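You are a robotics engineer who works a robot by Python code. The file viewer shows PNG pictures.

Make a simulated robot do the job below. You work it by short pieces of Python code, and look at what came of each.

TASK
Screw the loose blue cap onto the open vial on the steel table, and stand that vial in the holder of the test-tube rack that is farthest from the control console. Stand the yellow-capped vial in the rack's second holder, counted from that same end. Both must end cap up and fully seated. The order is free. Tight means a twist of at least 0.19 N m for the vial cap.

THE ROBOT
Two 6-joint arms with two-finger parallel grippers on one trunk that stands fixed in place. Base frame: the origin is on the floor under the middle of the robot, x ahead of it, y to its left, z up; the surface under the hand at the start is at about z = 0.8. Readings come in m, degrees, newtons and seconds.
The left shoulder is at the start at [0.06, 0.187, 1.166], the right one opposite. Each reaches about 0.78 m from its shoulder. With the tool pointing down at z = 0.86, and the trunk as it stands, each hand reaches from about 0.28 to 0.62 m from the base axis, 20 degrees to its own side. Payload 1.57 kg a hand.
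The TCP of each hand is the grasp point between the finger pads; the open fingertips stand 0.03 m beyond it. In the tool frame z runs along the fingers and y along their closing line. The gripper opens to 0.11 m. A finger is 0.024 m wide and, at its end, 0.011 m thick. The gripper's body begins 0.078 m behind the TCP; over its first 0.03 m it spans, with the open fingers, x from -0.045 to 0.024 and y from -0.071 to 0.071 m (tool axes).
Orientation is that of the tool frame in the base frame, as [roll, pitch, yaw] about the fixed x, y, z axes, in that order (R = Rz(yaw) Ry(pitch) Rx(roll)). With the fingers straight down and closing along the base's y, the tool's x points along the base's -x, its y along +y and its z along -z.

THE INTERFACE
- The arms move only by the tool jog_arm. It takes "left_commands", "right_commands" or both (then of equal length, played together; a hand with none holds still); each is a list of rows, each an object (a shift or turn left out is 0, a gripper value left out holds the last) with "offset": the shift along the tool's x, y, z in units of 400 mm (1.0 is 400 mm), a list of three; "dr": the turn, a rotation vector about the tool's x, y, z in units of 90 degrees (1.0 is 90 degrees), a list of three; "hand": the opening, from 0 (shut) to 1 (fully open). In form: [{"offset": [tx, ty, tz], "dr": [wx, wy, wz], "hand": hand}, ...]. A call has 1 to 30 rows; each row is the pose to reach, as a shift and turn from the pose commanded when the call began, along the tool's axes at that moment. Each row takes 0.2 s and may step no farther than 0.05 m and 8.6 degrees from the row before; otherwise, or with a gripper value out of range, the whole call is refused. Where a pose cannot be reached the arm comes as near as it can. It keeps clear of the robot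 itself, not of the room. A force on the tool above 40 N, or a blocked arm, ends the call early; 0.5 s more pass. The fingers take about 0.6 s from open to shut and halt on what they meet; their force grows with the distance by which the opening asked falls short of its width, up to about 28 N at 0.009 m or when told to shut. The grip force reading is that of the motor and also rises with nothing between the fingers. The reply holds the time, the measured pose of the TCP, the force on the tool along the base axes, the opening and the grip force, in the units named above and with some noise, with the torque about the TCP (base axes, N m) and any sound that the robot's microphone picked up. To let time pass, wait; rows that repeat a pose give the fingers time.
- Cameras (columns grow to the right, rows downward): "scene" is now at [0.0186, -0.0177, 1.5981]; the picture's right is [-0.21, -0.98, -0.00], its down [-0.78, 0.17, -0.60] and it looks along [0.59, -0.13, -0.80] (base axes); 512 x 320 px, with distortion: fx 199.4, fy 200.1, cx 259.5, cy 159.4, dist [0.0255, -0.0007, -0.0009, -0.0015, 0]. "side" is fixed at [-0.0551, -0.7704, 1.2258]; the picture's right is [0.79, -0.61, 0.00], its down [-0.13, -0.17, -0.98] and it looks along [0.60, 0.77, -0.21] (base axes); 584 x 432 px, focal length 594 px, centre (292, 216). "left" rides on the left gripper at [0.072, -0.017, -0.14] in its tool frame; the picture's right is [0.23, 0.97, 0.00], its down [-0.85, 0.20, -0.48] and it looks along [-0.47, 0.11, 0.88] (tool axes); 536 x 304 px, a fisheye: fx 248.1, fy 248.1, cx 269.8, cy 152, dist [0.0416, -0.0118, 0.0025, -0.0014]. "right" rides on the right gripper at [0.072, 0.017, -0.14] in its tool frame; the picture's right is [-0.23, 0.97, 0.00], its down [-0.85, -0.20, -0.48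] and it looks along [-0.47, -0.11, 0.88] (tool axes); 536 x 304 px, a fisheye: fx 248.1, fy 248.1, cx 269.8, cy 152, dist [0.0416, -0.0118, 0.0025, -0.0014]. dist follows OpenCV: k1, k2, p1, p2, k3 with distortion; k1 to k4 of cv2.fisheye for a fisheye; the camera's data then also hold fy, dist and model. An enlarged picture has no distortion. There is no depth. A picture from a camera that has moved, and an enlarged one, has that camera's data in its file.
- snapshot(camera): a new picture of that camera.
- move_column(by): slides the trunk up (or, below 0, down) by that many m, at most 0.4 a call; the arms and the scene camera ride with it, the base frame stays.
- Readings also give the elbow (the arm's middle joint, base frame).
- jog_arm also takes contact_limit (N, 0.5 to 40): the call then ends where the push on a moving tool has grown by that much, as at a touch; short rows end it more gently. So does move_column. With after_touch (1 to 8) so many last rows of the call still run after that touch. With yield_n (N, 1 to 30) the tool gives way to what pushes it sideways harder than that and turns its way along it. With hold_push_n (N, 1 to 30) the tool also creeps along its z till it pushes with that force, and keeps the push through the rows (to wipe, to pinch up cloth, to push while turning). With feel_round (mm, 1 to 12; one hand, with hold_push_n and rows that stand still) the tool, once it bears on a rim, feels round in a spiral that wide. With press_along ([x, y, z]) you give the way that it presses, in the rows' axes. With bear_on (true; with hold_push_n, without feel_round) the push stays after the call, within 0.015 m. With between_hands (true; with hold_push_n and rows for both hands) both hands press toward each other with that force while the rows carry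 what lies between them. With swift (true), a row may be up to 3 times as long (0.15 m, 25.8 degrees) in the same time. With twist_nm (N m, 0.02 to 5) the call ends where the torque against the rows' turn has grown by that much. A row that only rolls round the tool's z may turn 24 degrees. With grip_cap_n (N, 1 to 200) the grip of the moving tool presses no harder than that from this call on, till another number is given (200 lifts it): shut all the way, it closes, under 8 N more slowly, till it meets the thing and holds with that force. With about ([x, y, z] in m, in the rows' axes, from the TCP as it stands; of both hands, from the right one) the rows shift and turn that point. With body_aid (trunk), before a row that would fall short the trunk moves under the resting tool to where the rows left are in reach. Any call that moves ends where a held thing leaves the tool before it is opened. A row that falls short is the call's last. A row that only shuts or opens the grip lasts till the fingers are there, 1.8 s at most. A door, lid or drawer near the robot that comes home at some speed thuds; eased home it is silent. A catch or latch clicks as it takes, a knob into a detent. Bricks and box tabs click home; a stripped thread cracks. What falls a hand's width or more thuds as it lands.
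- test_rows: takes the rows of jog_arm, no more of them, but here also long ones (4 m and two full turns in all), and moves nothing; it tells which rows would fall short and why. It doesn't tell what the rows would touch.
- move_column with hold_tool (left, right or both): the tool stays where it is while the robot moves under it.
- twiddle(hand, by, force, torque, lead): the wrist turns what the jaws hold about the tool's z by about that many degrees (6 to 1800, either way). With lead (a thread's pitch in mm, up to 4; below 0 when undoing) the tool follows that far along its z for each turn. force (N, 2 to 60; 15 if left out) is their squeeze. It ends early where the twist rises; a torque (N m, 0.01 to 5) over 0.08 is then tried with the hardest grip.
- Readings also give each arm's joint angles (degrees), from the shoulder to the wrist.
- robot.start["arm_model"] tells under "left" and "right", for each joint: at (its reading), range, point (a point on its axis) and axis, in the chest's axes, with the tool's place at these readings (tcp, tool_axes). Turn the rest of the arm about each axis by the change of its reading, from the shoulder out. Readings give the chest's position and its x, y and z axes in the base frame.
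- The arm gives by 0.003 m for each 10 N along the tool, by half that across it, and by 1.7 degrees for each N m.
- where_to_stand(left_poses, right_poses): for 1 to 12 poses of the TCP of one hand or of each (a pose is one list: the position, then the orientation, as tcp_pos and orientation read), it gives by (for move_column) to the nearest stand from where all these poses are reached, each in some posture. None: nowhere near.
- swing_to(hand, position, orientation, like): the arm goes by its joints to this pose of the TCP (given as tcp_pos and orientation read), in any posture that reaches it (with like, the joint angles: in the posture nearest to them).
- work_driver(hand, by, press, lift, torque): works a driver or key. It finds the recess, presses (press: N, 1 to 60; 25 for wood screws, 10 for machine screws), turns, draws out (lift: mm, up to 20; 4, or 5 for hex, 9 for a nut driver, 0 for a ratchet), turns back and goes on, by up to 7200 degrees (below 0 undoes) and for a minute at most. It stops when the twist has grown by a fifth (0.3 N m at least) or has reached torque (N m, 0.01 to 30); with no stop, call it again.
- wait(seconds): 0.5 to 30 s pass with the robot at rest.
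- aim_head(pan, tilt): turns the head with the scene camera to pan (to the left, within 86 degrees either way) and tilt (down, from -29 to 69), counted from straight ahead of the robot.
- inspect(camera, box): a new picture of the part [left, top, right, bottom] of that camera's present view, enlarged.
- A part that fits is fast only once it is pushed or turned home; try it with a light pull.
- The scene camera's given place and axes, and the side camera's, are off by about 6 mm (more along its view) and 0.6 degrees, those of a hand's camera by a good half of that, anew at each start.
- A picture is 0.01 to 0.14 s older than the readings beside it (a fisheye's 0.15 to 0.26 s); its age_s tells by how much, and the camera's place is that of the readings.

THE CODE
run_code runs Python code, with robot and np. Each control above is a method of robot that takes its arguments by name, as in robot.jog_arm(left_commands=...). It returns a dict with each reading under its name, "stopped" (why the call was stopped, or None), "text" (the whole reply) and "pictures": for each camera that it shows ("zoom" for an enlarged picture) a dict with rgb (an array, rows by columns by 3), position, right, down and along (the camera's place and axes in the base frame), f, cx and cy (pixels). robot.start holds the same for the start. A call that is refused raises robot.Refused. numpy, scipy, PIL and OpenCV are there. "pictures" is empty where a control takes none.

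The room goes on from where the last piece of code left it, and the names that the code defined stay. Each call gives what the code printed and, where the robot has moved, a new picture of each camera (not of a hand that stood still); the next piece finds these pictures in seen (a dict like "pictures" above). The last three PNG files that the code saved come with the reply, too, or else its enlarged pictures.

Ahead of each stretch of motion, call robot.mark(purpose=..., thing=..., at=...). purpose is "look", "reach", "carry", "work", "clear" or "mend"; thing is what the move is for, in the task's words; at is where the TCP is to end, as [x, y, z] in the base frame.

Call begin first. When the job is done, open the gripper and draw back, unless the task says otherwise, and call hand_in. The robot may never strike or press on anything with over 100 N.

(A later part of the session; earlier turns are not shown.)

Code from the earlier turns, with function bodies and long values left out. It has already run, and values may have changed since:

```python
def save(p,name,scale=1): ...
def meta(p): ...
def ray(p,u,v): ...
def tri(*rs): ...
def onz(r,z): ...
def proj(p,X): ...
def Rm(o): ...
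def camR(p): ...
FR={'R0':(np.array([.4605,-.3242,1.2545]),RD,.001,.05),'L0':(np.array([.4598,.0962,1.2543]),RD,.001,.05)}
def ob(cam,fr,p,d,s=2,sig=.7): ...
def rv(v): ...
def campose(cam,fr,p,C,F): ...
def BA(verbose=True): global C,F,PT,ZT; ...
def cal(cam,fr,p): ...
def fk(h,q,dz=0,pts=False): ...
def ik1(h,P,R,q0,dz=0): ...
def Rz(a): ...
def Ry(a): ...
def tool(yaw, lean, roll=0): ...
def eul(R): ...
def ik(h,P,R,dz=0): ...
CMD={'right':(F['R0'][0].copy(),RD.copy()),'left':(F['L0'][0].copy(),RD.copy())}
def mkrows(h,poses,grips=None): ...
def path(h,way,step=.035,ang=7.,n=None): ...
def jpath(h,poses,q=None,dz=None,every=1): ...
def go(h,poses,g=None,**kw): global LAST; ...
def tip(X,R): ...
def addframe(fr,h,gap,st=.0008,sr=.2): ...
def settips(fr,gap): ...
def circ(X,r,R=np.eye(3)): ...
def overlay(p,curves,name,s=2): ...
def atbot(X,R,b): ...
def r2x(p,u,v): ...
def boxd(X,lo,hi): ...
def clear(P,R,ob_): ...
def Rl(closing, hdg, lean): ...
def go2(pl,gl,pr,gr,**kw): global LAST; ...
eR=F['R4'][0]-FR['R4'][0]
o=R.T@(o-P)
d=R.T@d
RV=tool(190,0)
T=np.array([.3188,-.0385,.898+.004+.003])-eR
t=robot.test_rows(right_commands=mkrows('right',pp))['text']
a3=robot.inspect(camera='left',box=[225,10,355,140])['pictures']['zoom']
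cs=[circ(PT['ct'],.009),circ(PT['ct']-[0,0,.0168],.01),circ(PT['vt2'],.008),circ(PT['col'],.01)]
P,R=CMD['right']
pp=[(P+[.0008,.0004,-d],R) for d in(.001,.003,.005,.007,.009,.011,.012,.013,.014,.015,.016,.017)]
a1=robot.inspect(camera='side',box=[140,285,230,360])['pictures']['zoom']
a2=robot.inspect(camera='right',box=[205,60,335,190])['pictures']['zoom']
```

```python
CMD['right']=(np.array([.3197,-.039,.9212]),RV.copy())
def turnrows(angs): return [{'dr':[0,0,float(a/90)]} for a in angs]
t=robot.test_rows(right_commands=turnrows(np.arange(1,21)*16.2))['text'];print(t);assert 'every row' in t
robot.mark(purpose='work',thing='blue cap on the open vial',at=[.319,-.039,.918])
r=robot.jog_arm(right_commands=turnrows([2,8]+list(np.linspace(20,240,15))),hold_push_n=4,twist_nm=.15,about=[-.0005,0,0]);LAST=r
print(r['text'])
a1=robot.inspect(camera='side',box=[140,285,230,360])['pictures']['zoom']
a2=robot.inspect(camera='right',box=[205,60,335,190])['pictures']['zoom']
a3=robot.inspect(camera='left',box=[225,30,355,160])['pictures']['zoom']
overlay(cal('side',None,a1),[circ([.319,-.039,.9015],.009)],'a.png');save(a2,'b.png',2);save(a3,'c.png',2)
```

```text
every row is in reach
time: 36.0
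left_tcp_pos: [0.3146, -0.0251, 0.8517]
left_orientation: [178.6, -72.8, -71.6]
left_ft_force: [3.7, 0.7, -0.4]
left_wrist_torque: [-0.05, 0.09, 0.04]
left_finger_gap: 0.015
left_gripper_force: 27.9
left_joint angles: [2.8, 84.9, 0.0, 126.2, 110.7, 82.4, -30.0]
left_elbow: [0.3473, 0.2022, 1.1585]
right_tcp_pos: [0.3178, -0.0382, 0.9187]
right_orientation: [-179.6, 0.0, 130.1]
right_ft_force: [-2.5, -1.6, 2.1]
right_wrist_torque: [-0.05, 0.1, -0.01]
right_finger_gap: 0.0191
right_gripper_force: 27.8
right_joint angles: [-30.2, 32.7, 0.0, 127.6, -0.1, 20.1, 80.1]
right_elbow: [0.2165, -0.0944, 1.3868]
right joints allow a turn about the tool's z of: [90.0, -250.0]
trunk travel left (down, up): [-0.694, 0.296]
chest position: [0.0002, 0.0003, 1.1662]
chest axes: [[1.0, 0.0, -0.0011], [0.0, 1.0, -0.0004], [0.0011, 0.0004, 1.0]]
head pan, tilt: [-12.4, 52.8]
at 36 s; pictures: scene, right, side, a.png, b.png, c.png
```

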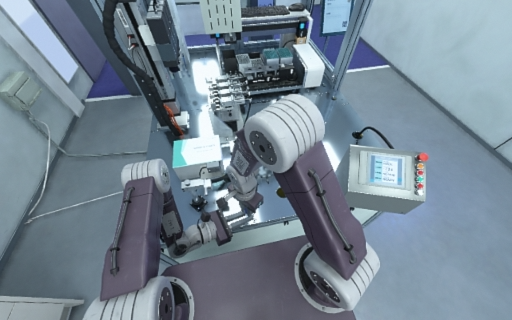

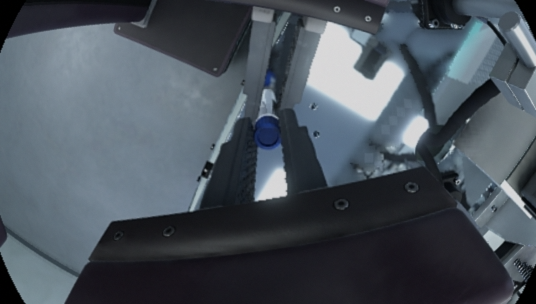

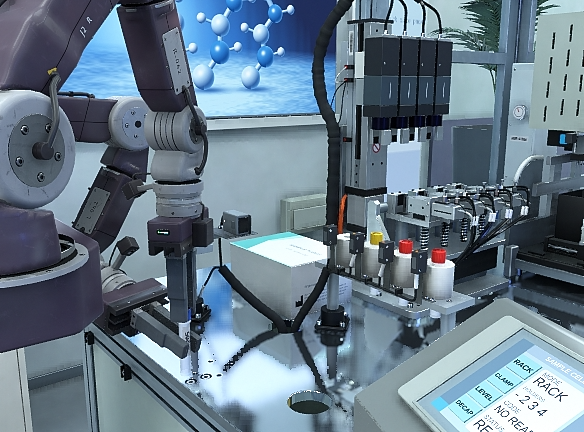

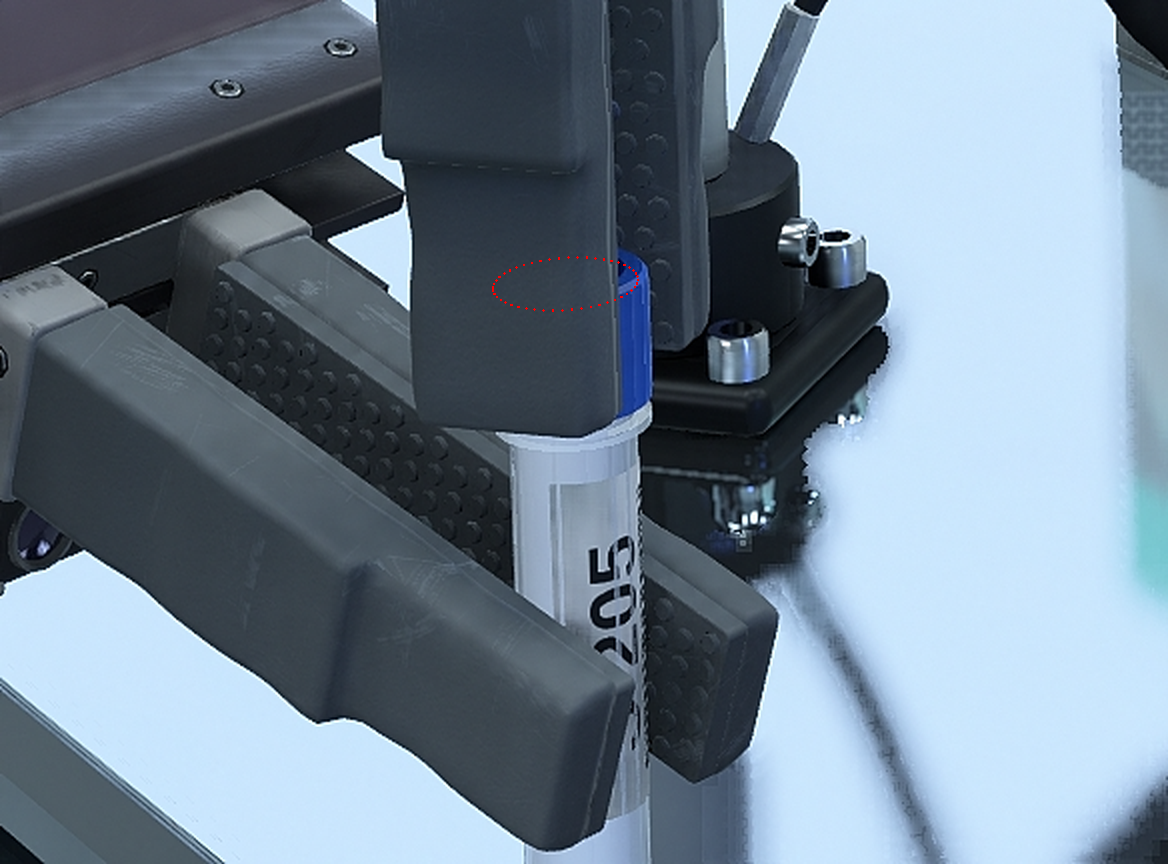

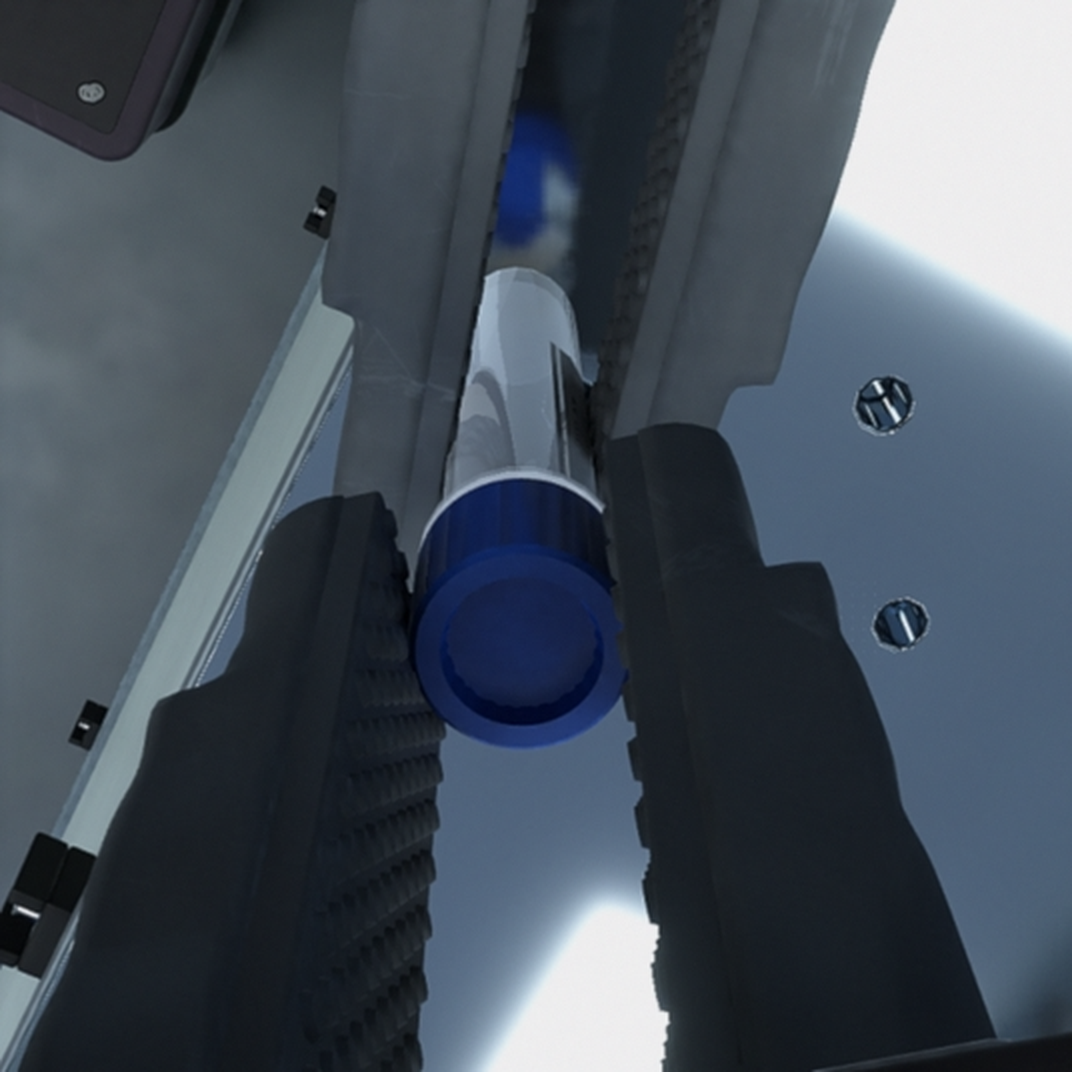

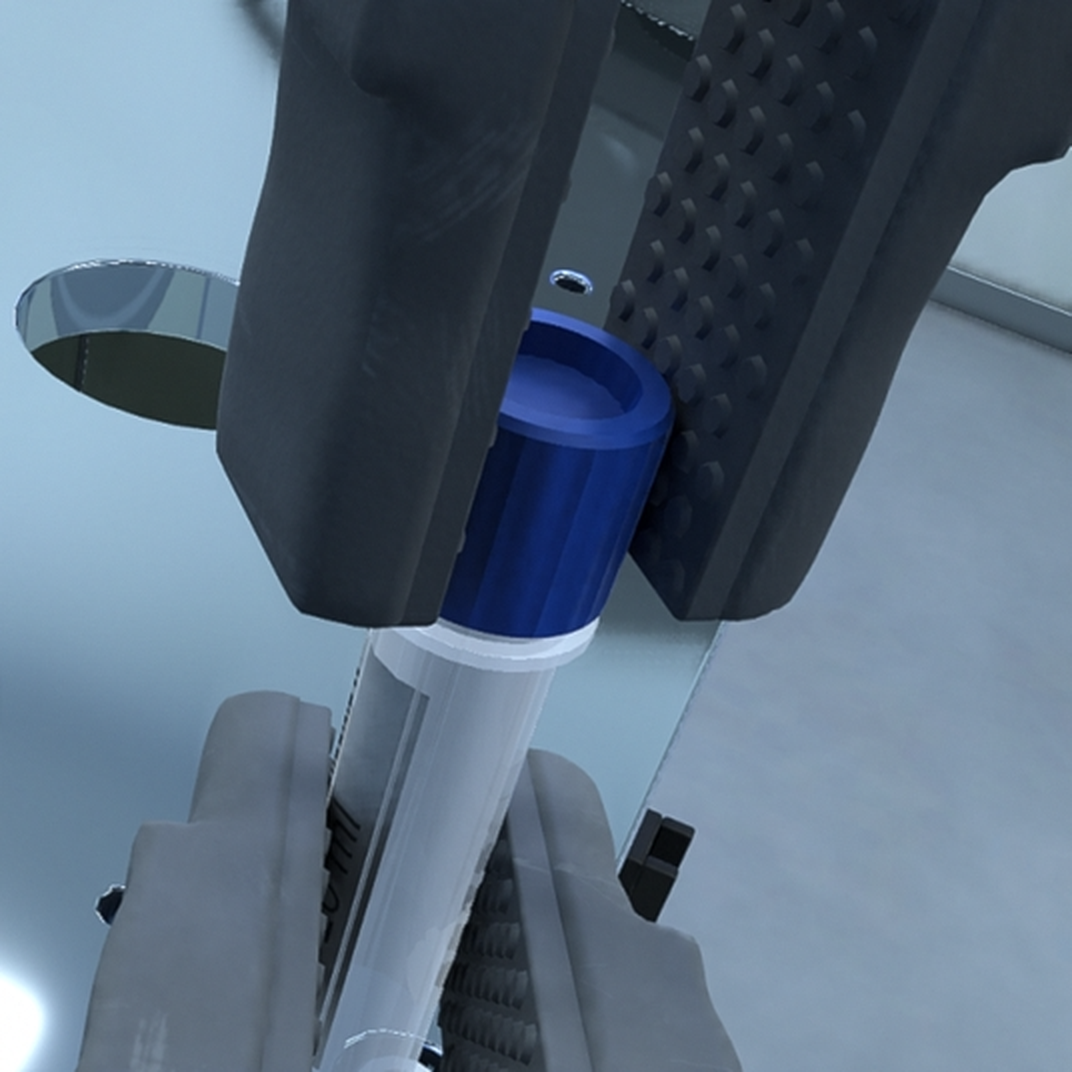

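```python
Rn=tool(-50,0);sh=Rn.T@np.array([-.0006,-.0003,0])/.4
rows=turnrows(np.linspace(6,87,15))
for i,x in enumerate(rows): x['offset']=list(map(float,sh*min(1,(i+1)/3)))
r=robot.jog_arm(right_commands=rows,hold_push_n=3,twist_nm=.23,about=[-.0003,0,0]);LAST=r
print(r['text'])
a1=robot.inspect(camera='side',box=[140,285,230,360])['pictures']['zoom']
a3=robot.inspect(camera='left',box=[225,30,355,160])['pictures']['zoom']
overlay(cal('side',None,a1),[circ([.319,-.039,.9015],.009)],'a.png');save(a3,'c.png',2)
```

```text
time: 39.4
left_tcp_pos: [0.3135, -0.0253, 0.853]
left_orientation: [179.4, -72.9, -72.6]
left_ft_force: [0.2, -0.8, -0.1]
left_wrist_torque: [0.08, -0.03, 0.0]
left_finger_gap: 0.015
left_gripper_force: 28.0
left_joint angles: [2.9, 84.9, 0.0, 126.3, 110.6, 82.3, -30.3]
left_elbow: [0.3473, 0.2022, 1.1585]
right_tcp_pos: [0.319, -0.0392, 0.9184]
right_orientation: [-179.8, 0.1, 42.9]
right_ft_force: [1.6, -0.4, 3.2]
right_wrist_torque: [-0.04, 0.0, 0.03]
right_finger_gap: 0.0191
right_gripper_force: 28.1
right_joint angles: [-30.0, 32.7, 0.0, 127.8, 0.2, 19.6, 167.0]
right_elbow: [0.2165, -0.0944, 1.3868]
right joints allow a turn about the tool's z of: [0.0, -340.0]
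trunk travel left (down, up): [-0.694, 0.296]
chest position: [0.0003, 0.0002, 1.1662]
chest axes: [[1.0, 0.0, -0.0011], [0.0, 1.0, -0.0003], [0.0011, 0.0003, 1.0]]
head pan, tilt: [-12.4, 52.8]
at 39 s; pictures: scene, right, side, a.png, c.png
```

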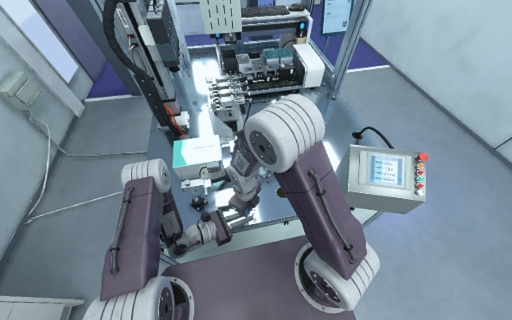

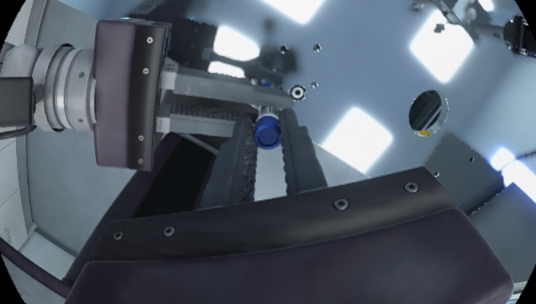

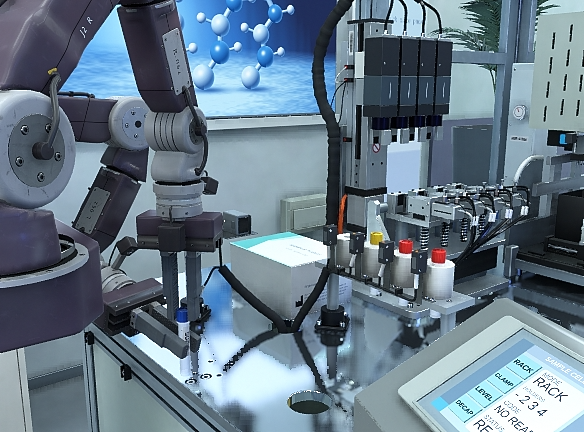

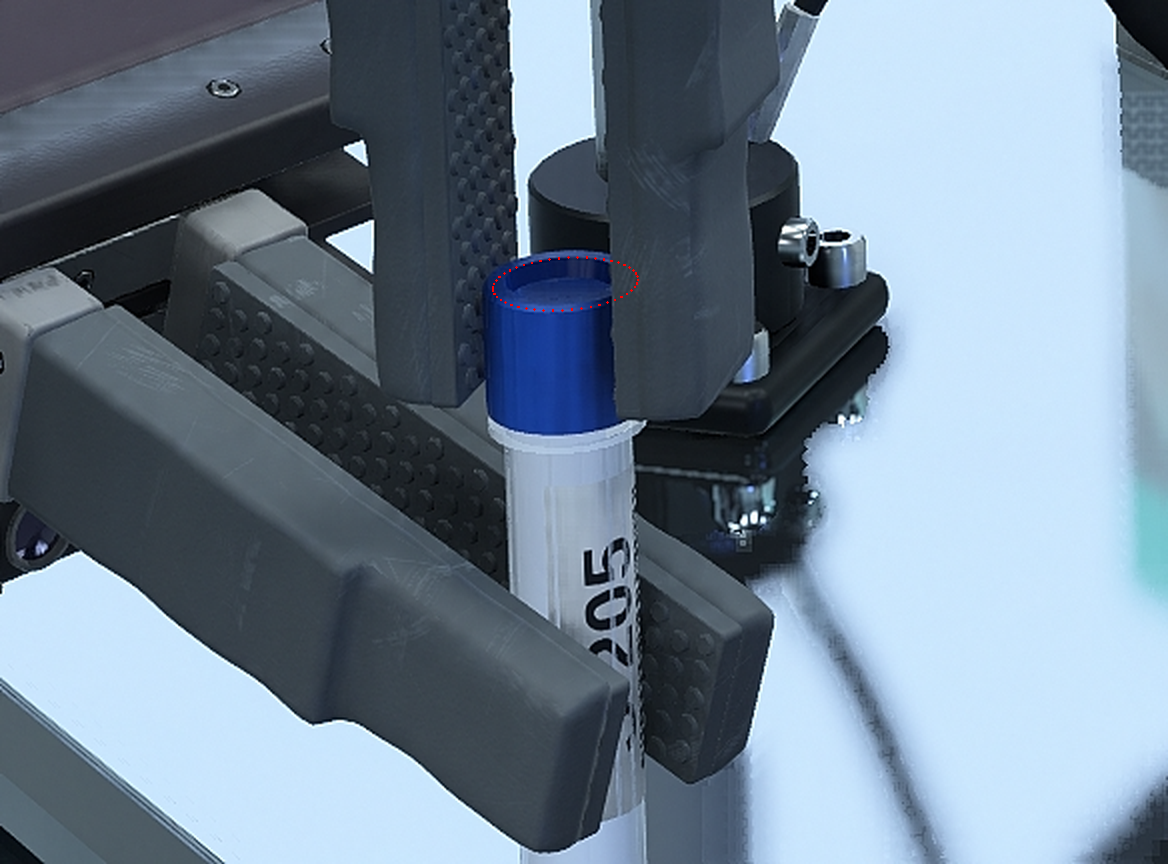

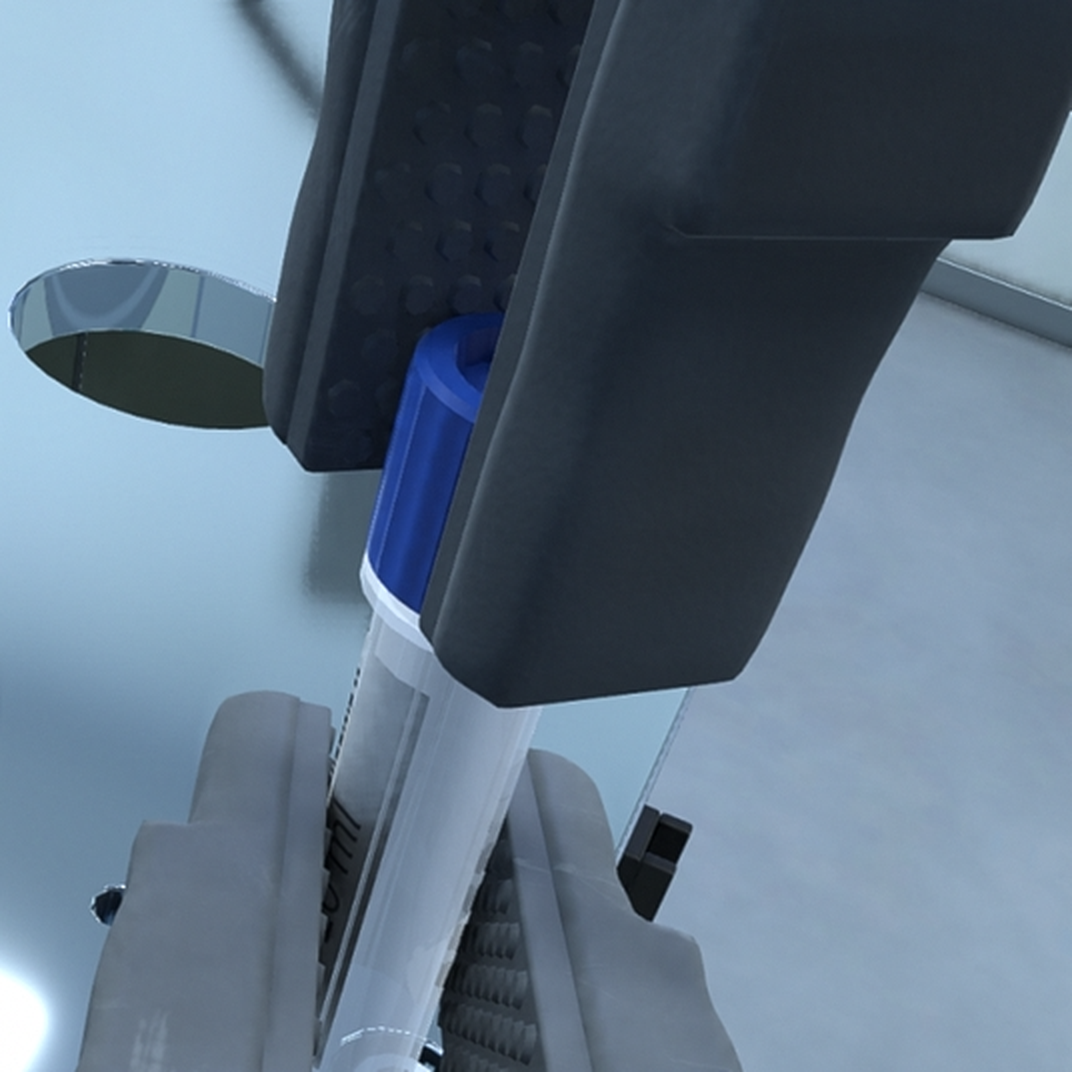

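```python
angs=[0,0,-8]+list(-np.linspace(26,284,13))+[-297]
rows=turnrows(angs)
for i,x in enumerate(rows): x['hand']=.28; x['offset']=[0,0,-.001/.4]
rows+= [dict(rows[-1],hand=.19),dict(rows[-1],hand=0.)]
r=robot.jog_arm(right_commands=rows);LAST=r
print(r['text'])
a1=robot.inspect(camera='side',box=[140,285,230,360])['pictures']['zoom']
a2=robot.inspect(camera='right',box=[205,60,335,190])['pictures']['zoom']
a3=robot.inspect(camera='left',box=[225,30,355,160])['pictures']['zoom']
save(a1,'a.png',2);save(a2,'b.png',2);save(a3,'c.png',2)
```

```text
time: 44.4
left_tcp_pos: [0.3137, -0.025, 0.8534]
left_orientation: [179.1, -72.8, -72.4]
left_ft_force: [0.6, 0.0, -0.4]
left_mean force: [-0.1, 0.51, 0.03]
left_wrist_torque: [-0.01, 0.03, 0.0]
left_finger_gap: 0.015
left_gripper_force: 28.2
left_joint angles: [3.0, 84.9, 0.0, 126.3, 110.5, 82.4, -30.3]
left_elbow: [0.3473, 0.2022, 1.1585]
right_tcp_pos: [0.3177, -0.0375, 0.919]
right_orientation: [179.7, 0.0, -20.0]
right_ft_force: [0.3, 0.2, 0.7]
right_mean force: [-0.36, -0.11, -0.16]
right_wrist_torque: [0.0, 0.01, -0.01]
right_finger_gap: 0.0192
right_gripper_force: 28.1
right_joint angles: [-30.3, 32.7, 0.0, 127.9, -0.7, 19.5, -129.2]
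right_elbow: [0.2169, -0.0969, 1.3888]
right joints allow a turn about the tool's z of: [300.0, -40.0]
trunk travel left (down, up): [-0.694, 0.296]
chest position: [0.0004, 0.0003, 1.1663]
chest axes: [[1.0, 0.0, -0.0012], [0.0, 1.0, -0.0004], [0.0012, 0.0004, 1.0]]
head pan, tilt: [-12.4, 52.8]
at 44 s; pictures: scene, right, side, a.png, b.png, c.png
```

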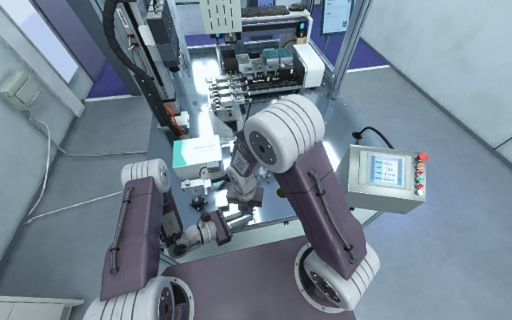

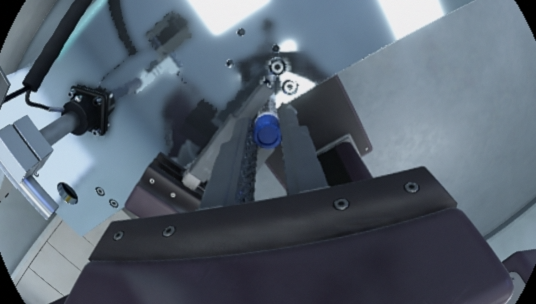

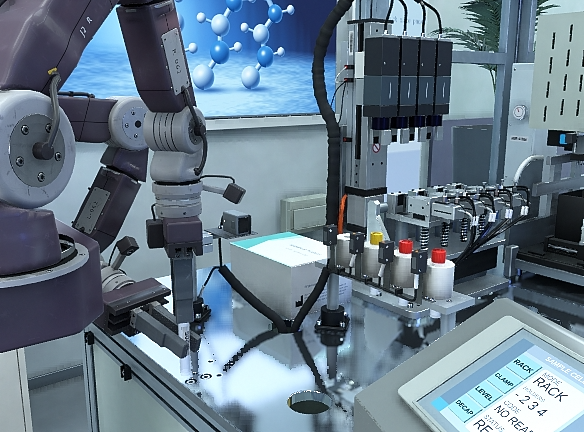

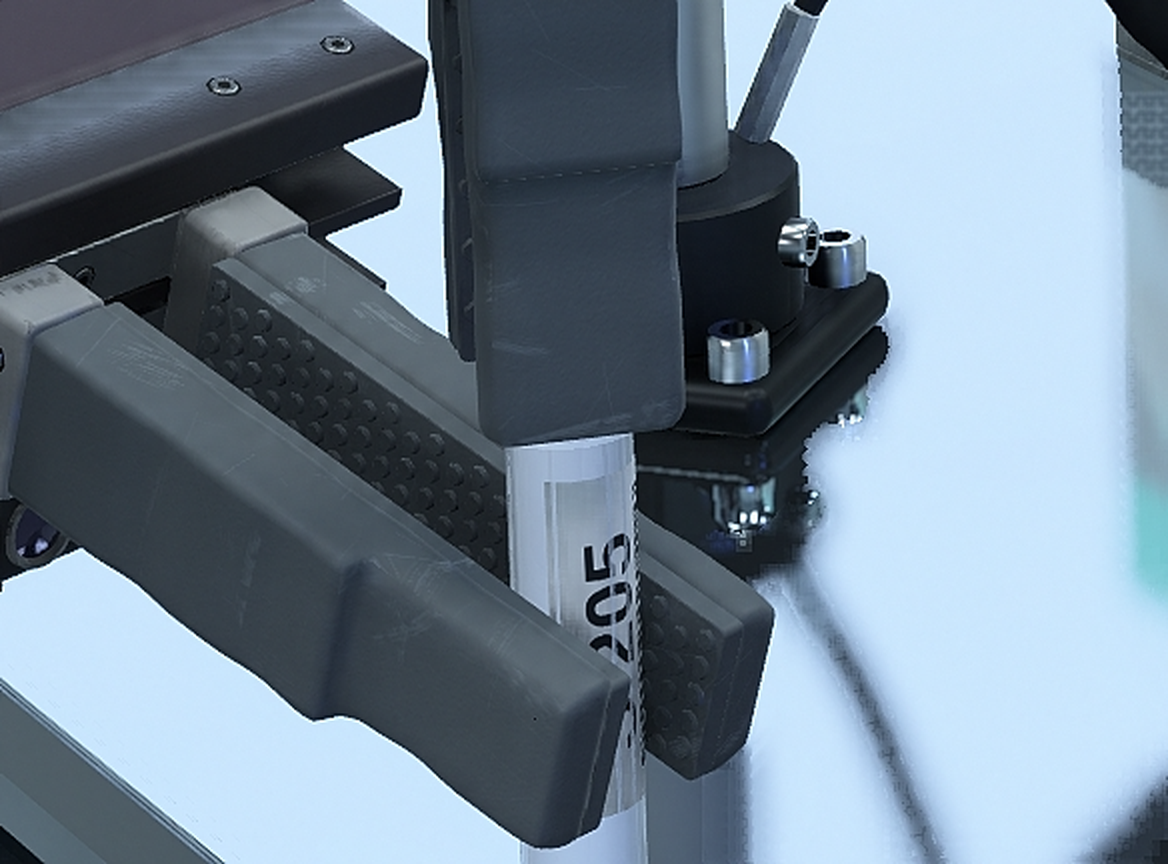

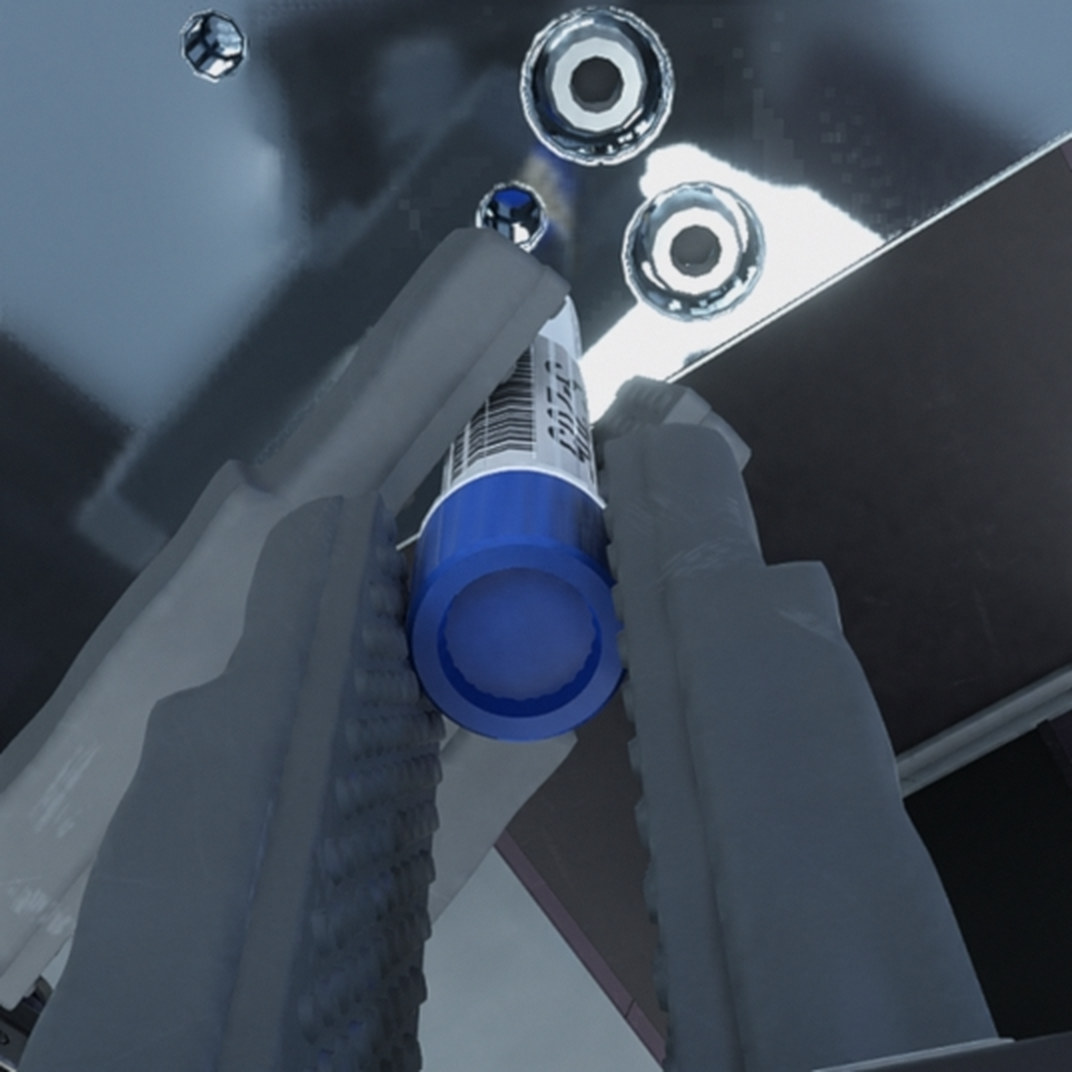

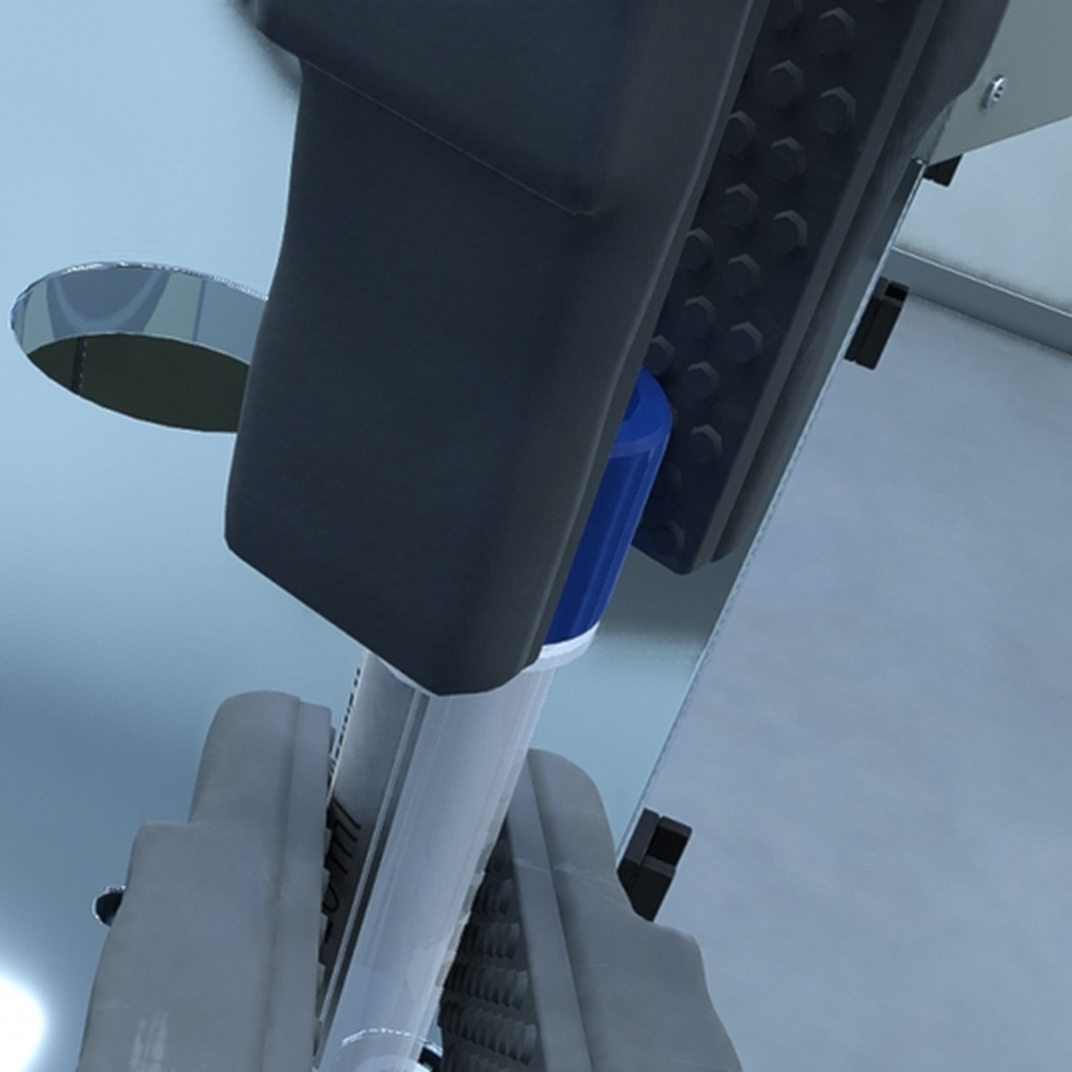

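```python
rows=turnrows(np.linspace(4,120,30))
r=robot.jog_arm(right_commands=rows,hold_push_n=3,twist_nm=.22);LAST=r
print(r['text'])
a1=robot.inspect(camera='side',box=[140,285,230,360])['pictures']['zoom']
a2=robot.inspect(camera='right',box=[205,60,335,190])['pictures']['zoom']
a3=robot.inspect(camera='left',box=[225,30,355,160])['pictures']['zoom']
save(a1,'a.png',2);save(a2,'b.png',2);save(a3,'c.png',2)
```

```text
time: 52.0
left_tcp_pos: [0.3132, -0.0258, 0.8534]
left_orientation: [179.4, -73.0, -73.0]
left_ft_force: [-0.7, -0.5, 0.7]
left_wrist_torque: [-0.03, -0.04, -0.01]
left_finger_gap: 0.0149
left_gripper_force: 28.2
left_joint angles: [2.9, 84.8, 0.0, 126.1, 110.2, 82.1, -30.2]
left_elbow: [0.3473, 0.2022, 1.1585]
right_tcp_pos: [0.3175, -0.0385, 0.9176]
right_orientation: [179.8, -0.4, -138.8]
right_ft_force: [0.9, 0.1, 0.6]
right_wrist_torque: [0.02, -0.01, 0.02]
right_finger_gap: 0.0192
right_gripper_force: 27.7
right_joint angles: [-29.9, 32.9, 0.0, 127.9, 0.5, 19.4, -11.8]
right_elbow: [0.2177, -0.0984, 1.3878]
right joints allow a turn about the tool's z of: [180.0, -160.0]
trunk travel left (down, up): [-0.694, 0.296]
chest position: [0.0003, 0.0002, 1.1663]
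chest axes: [[1.0, 0.0, -0.0011], [0.0, 1.0, -0.0003], [0.0011, 0.0003, 1.0]]
head pan, tilt: [-12.4, 52.8]
stopped in row 30 (right hand): the torque grew by the amount asked; the commanded pose is now the measured one
at 52 s; pictures: scene, right, side, a.png, b.png, c.png
```

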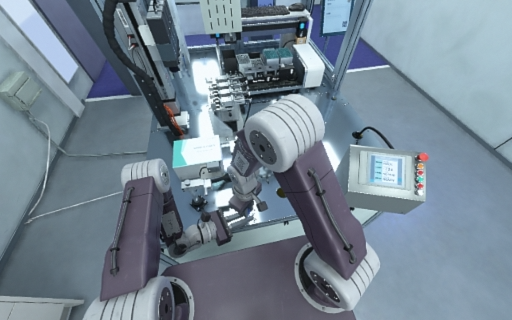

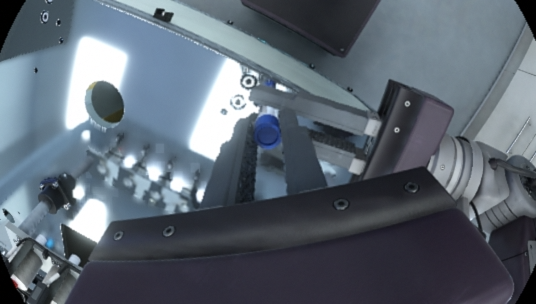

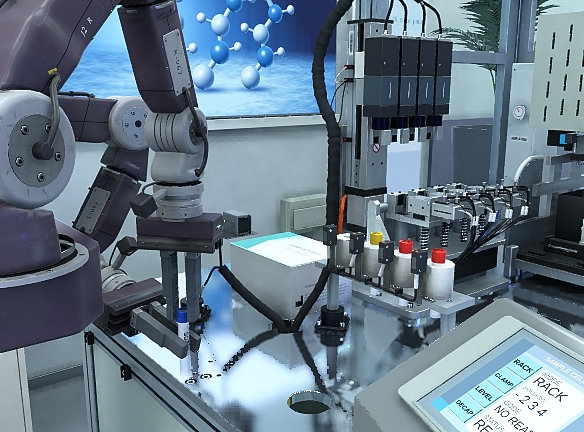

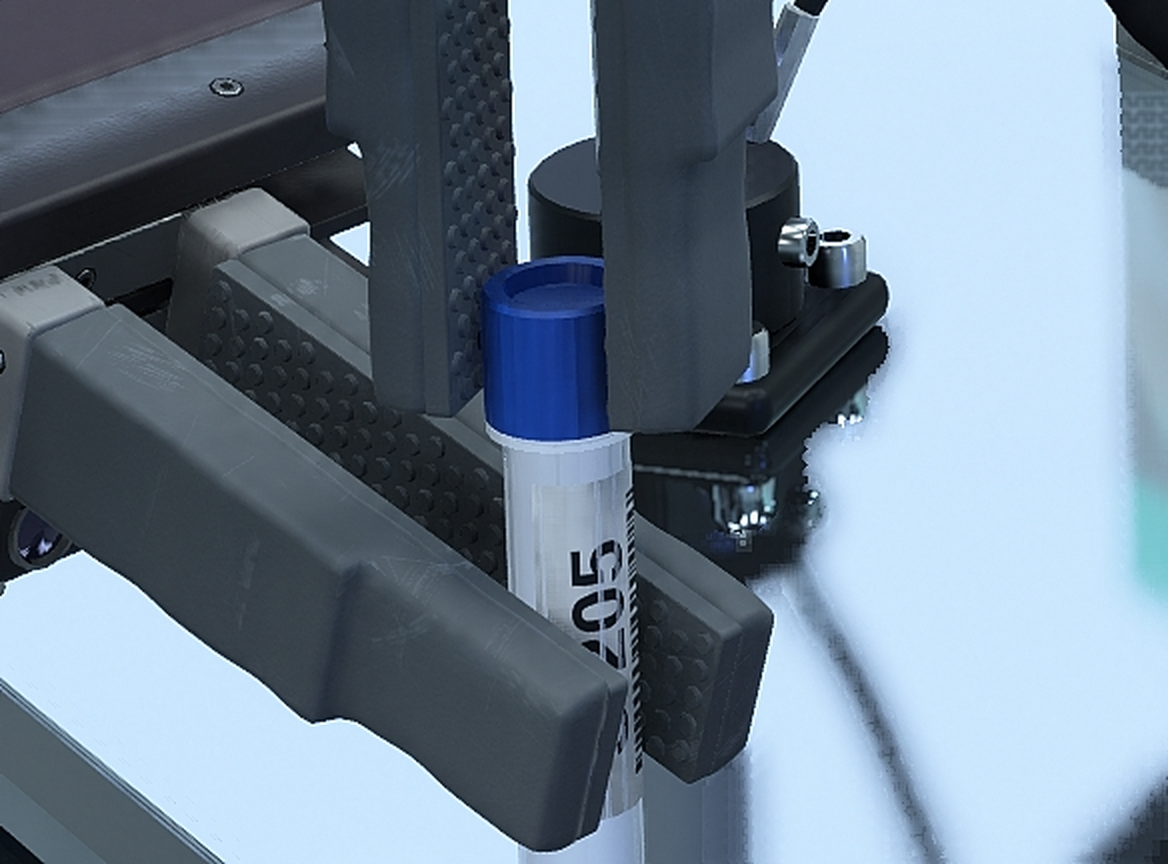

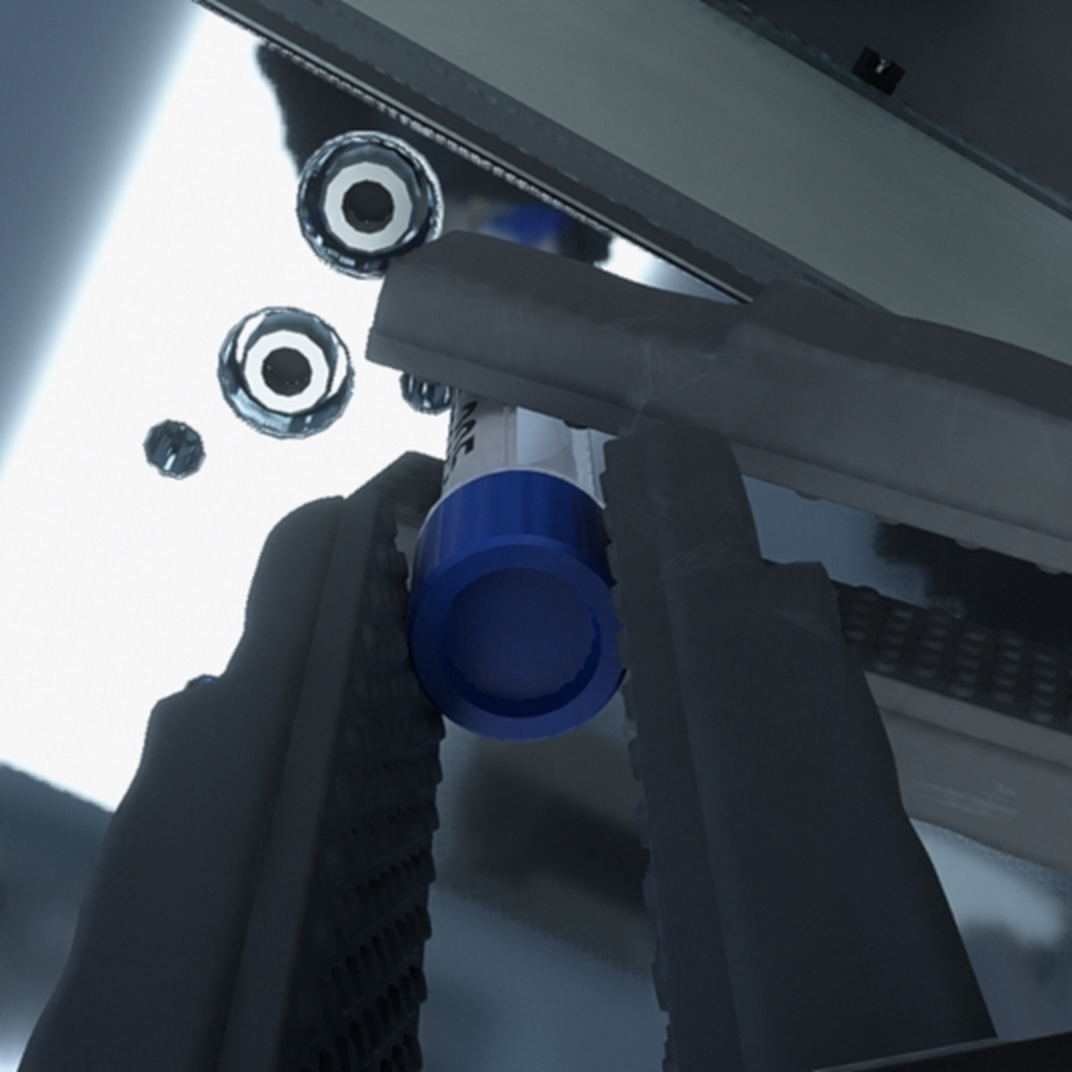

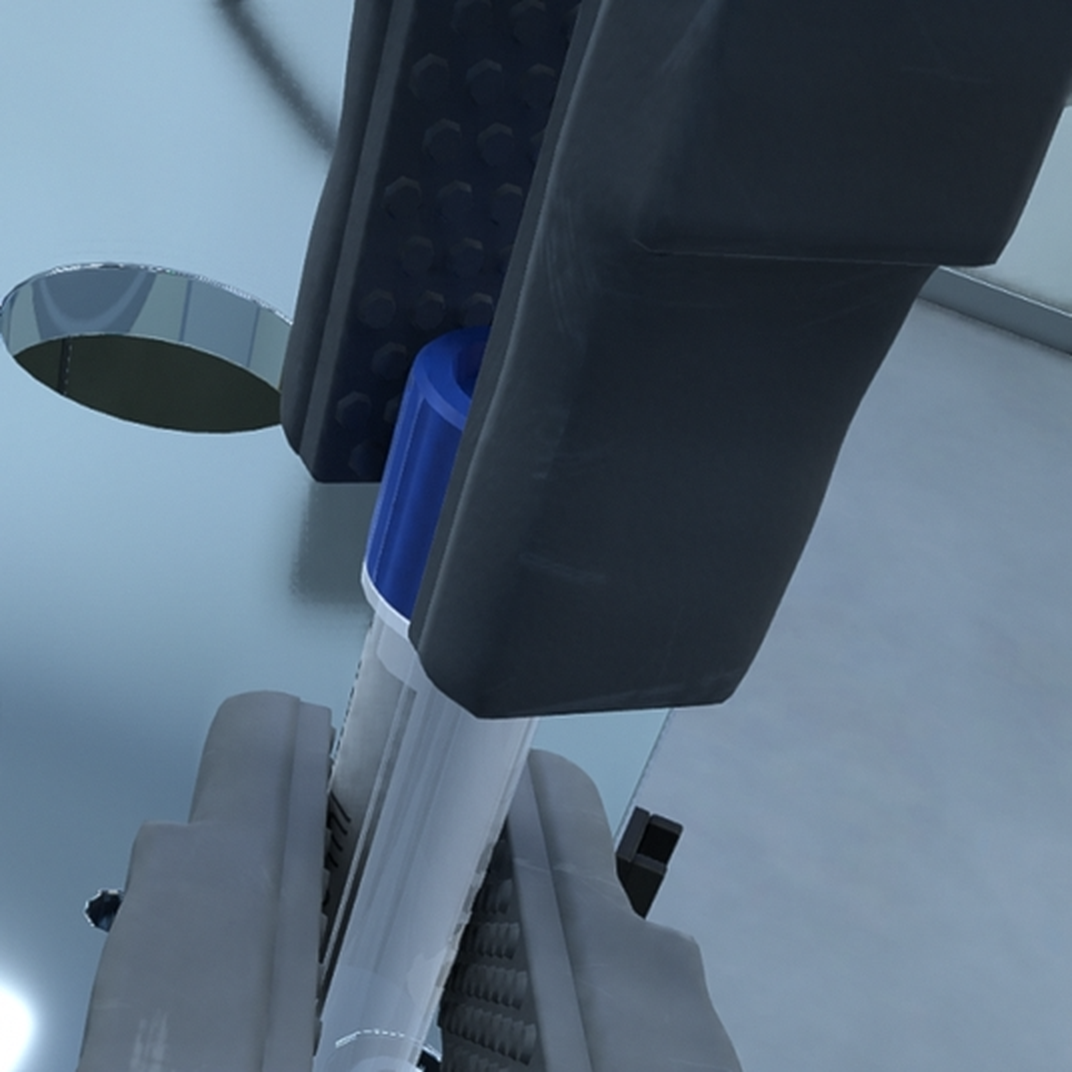

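```python
rows=turnrows(np.linspace(3.5,35,10))
r=robot.jog_arm(right_commands=rows,twist_nm=.25);LAST=r
print(r['text'])
a1=robot.inspect(camera='side',box=[140,285,230,360])['pictures']['zoom']
a2=robot.inspect(camera='right',box=[205,60,335,190])['pictures']['zoom']
a3=robot.inspect(camera='side',box=[135,275,235,385])['pictures']['zoom']
save(a1,'a.png',2);save(a2,'b.png',2);save(a3,'c.png',2)
```

```text
time: 53.2
left_tcp_pos: [0.3134, -0.0262, 0.8546]
left_orientation: [179.4, -73.0, -73.5]
left_ft_force: [-0.1, 0.2, -0.9]
left_wrist_torque: [-0.01, 0.02, 0.04]
left_finger_gap: 0.0149
left_gripper_force: 28.5
left_joint angles: [3.1, 84.8, 0.0, 125.9, 109.7, 81.8, -30.0]
left_elbow: [0.3471, 0.2029, 1.1555]
right_tcp_pos: [0.317, -0.0381, 0.9175]
right_orientation: [-179.9, -0.3, -146.1]
right_ft_force: [-0.4, 0.0, -0.3]
right_wrist_torque: [-0.02, 0.01, -0.02]
right_finger_gap: 0.0192
right_gripper_force: 27.8
right_joint angles: [-30.2, 32.9, 0.0, 127.9, -0.1, 19.5, -3.7]
right_elbow: [0.2184, -0.0961, 1.3872]
right joints allow a turn about the tool's z of: [170.0, -170.0]
trunk travel left (down, up): [-0.694, 0.296]
chest position: [0.0004, 0.0002, 1.1662]
chest axes: [[1.0, 0.0, -0.0012], [0.0, 1.0, -0.0003], [0.0012, 0.0003, 1.0]]
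head pan, tilt: [-12.4, 52.8]
stopped in row 3 (right hand): the torque grew by the amount asked; the commanded pose is now the measured one
at 53 s; pictures: scene, right, side, a.png, b.png, c.png
```

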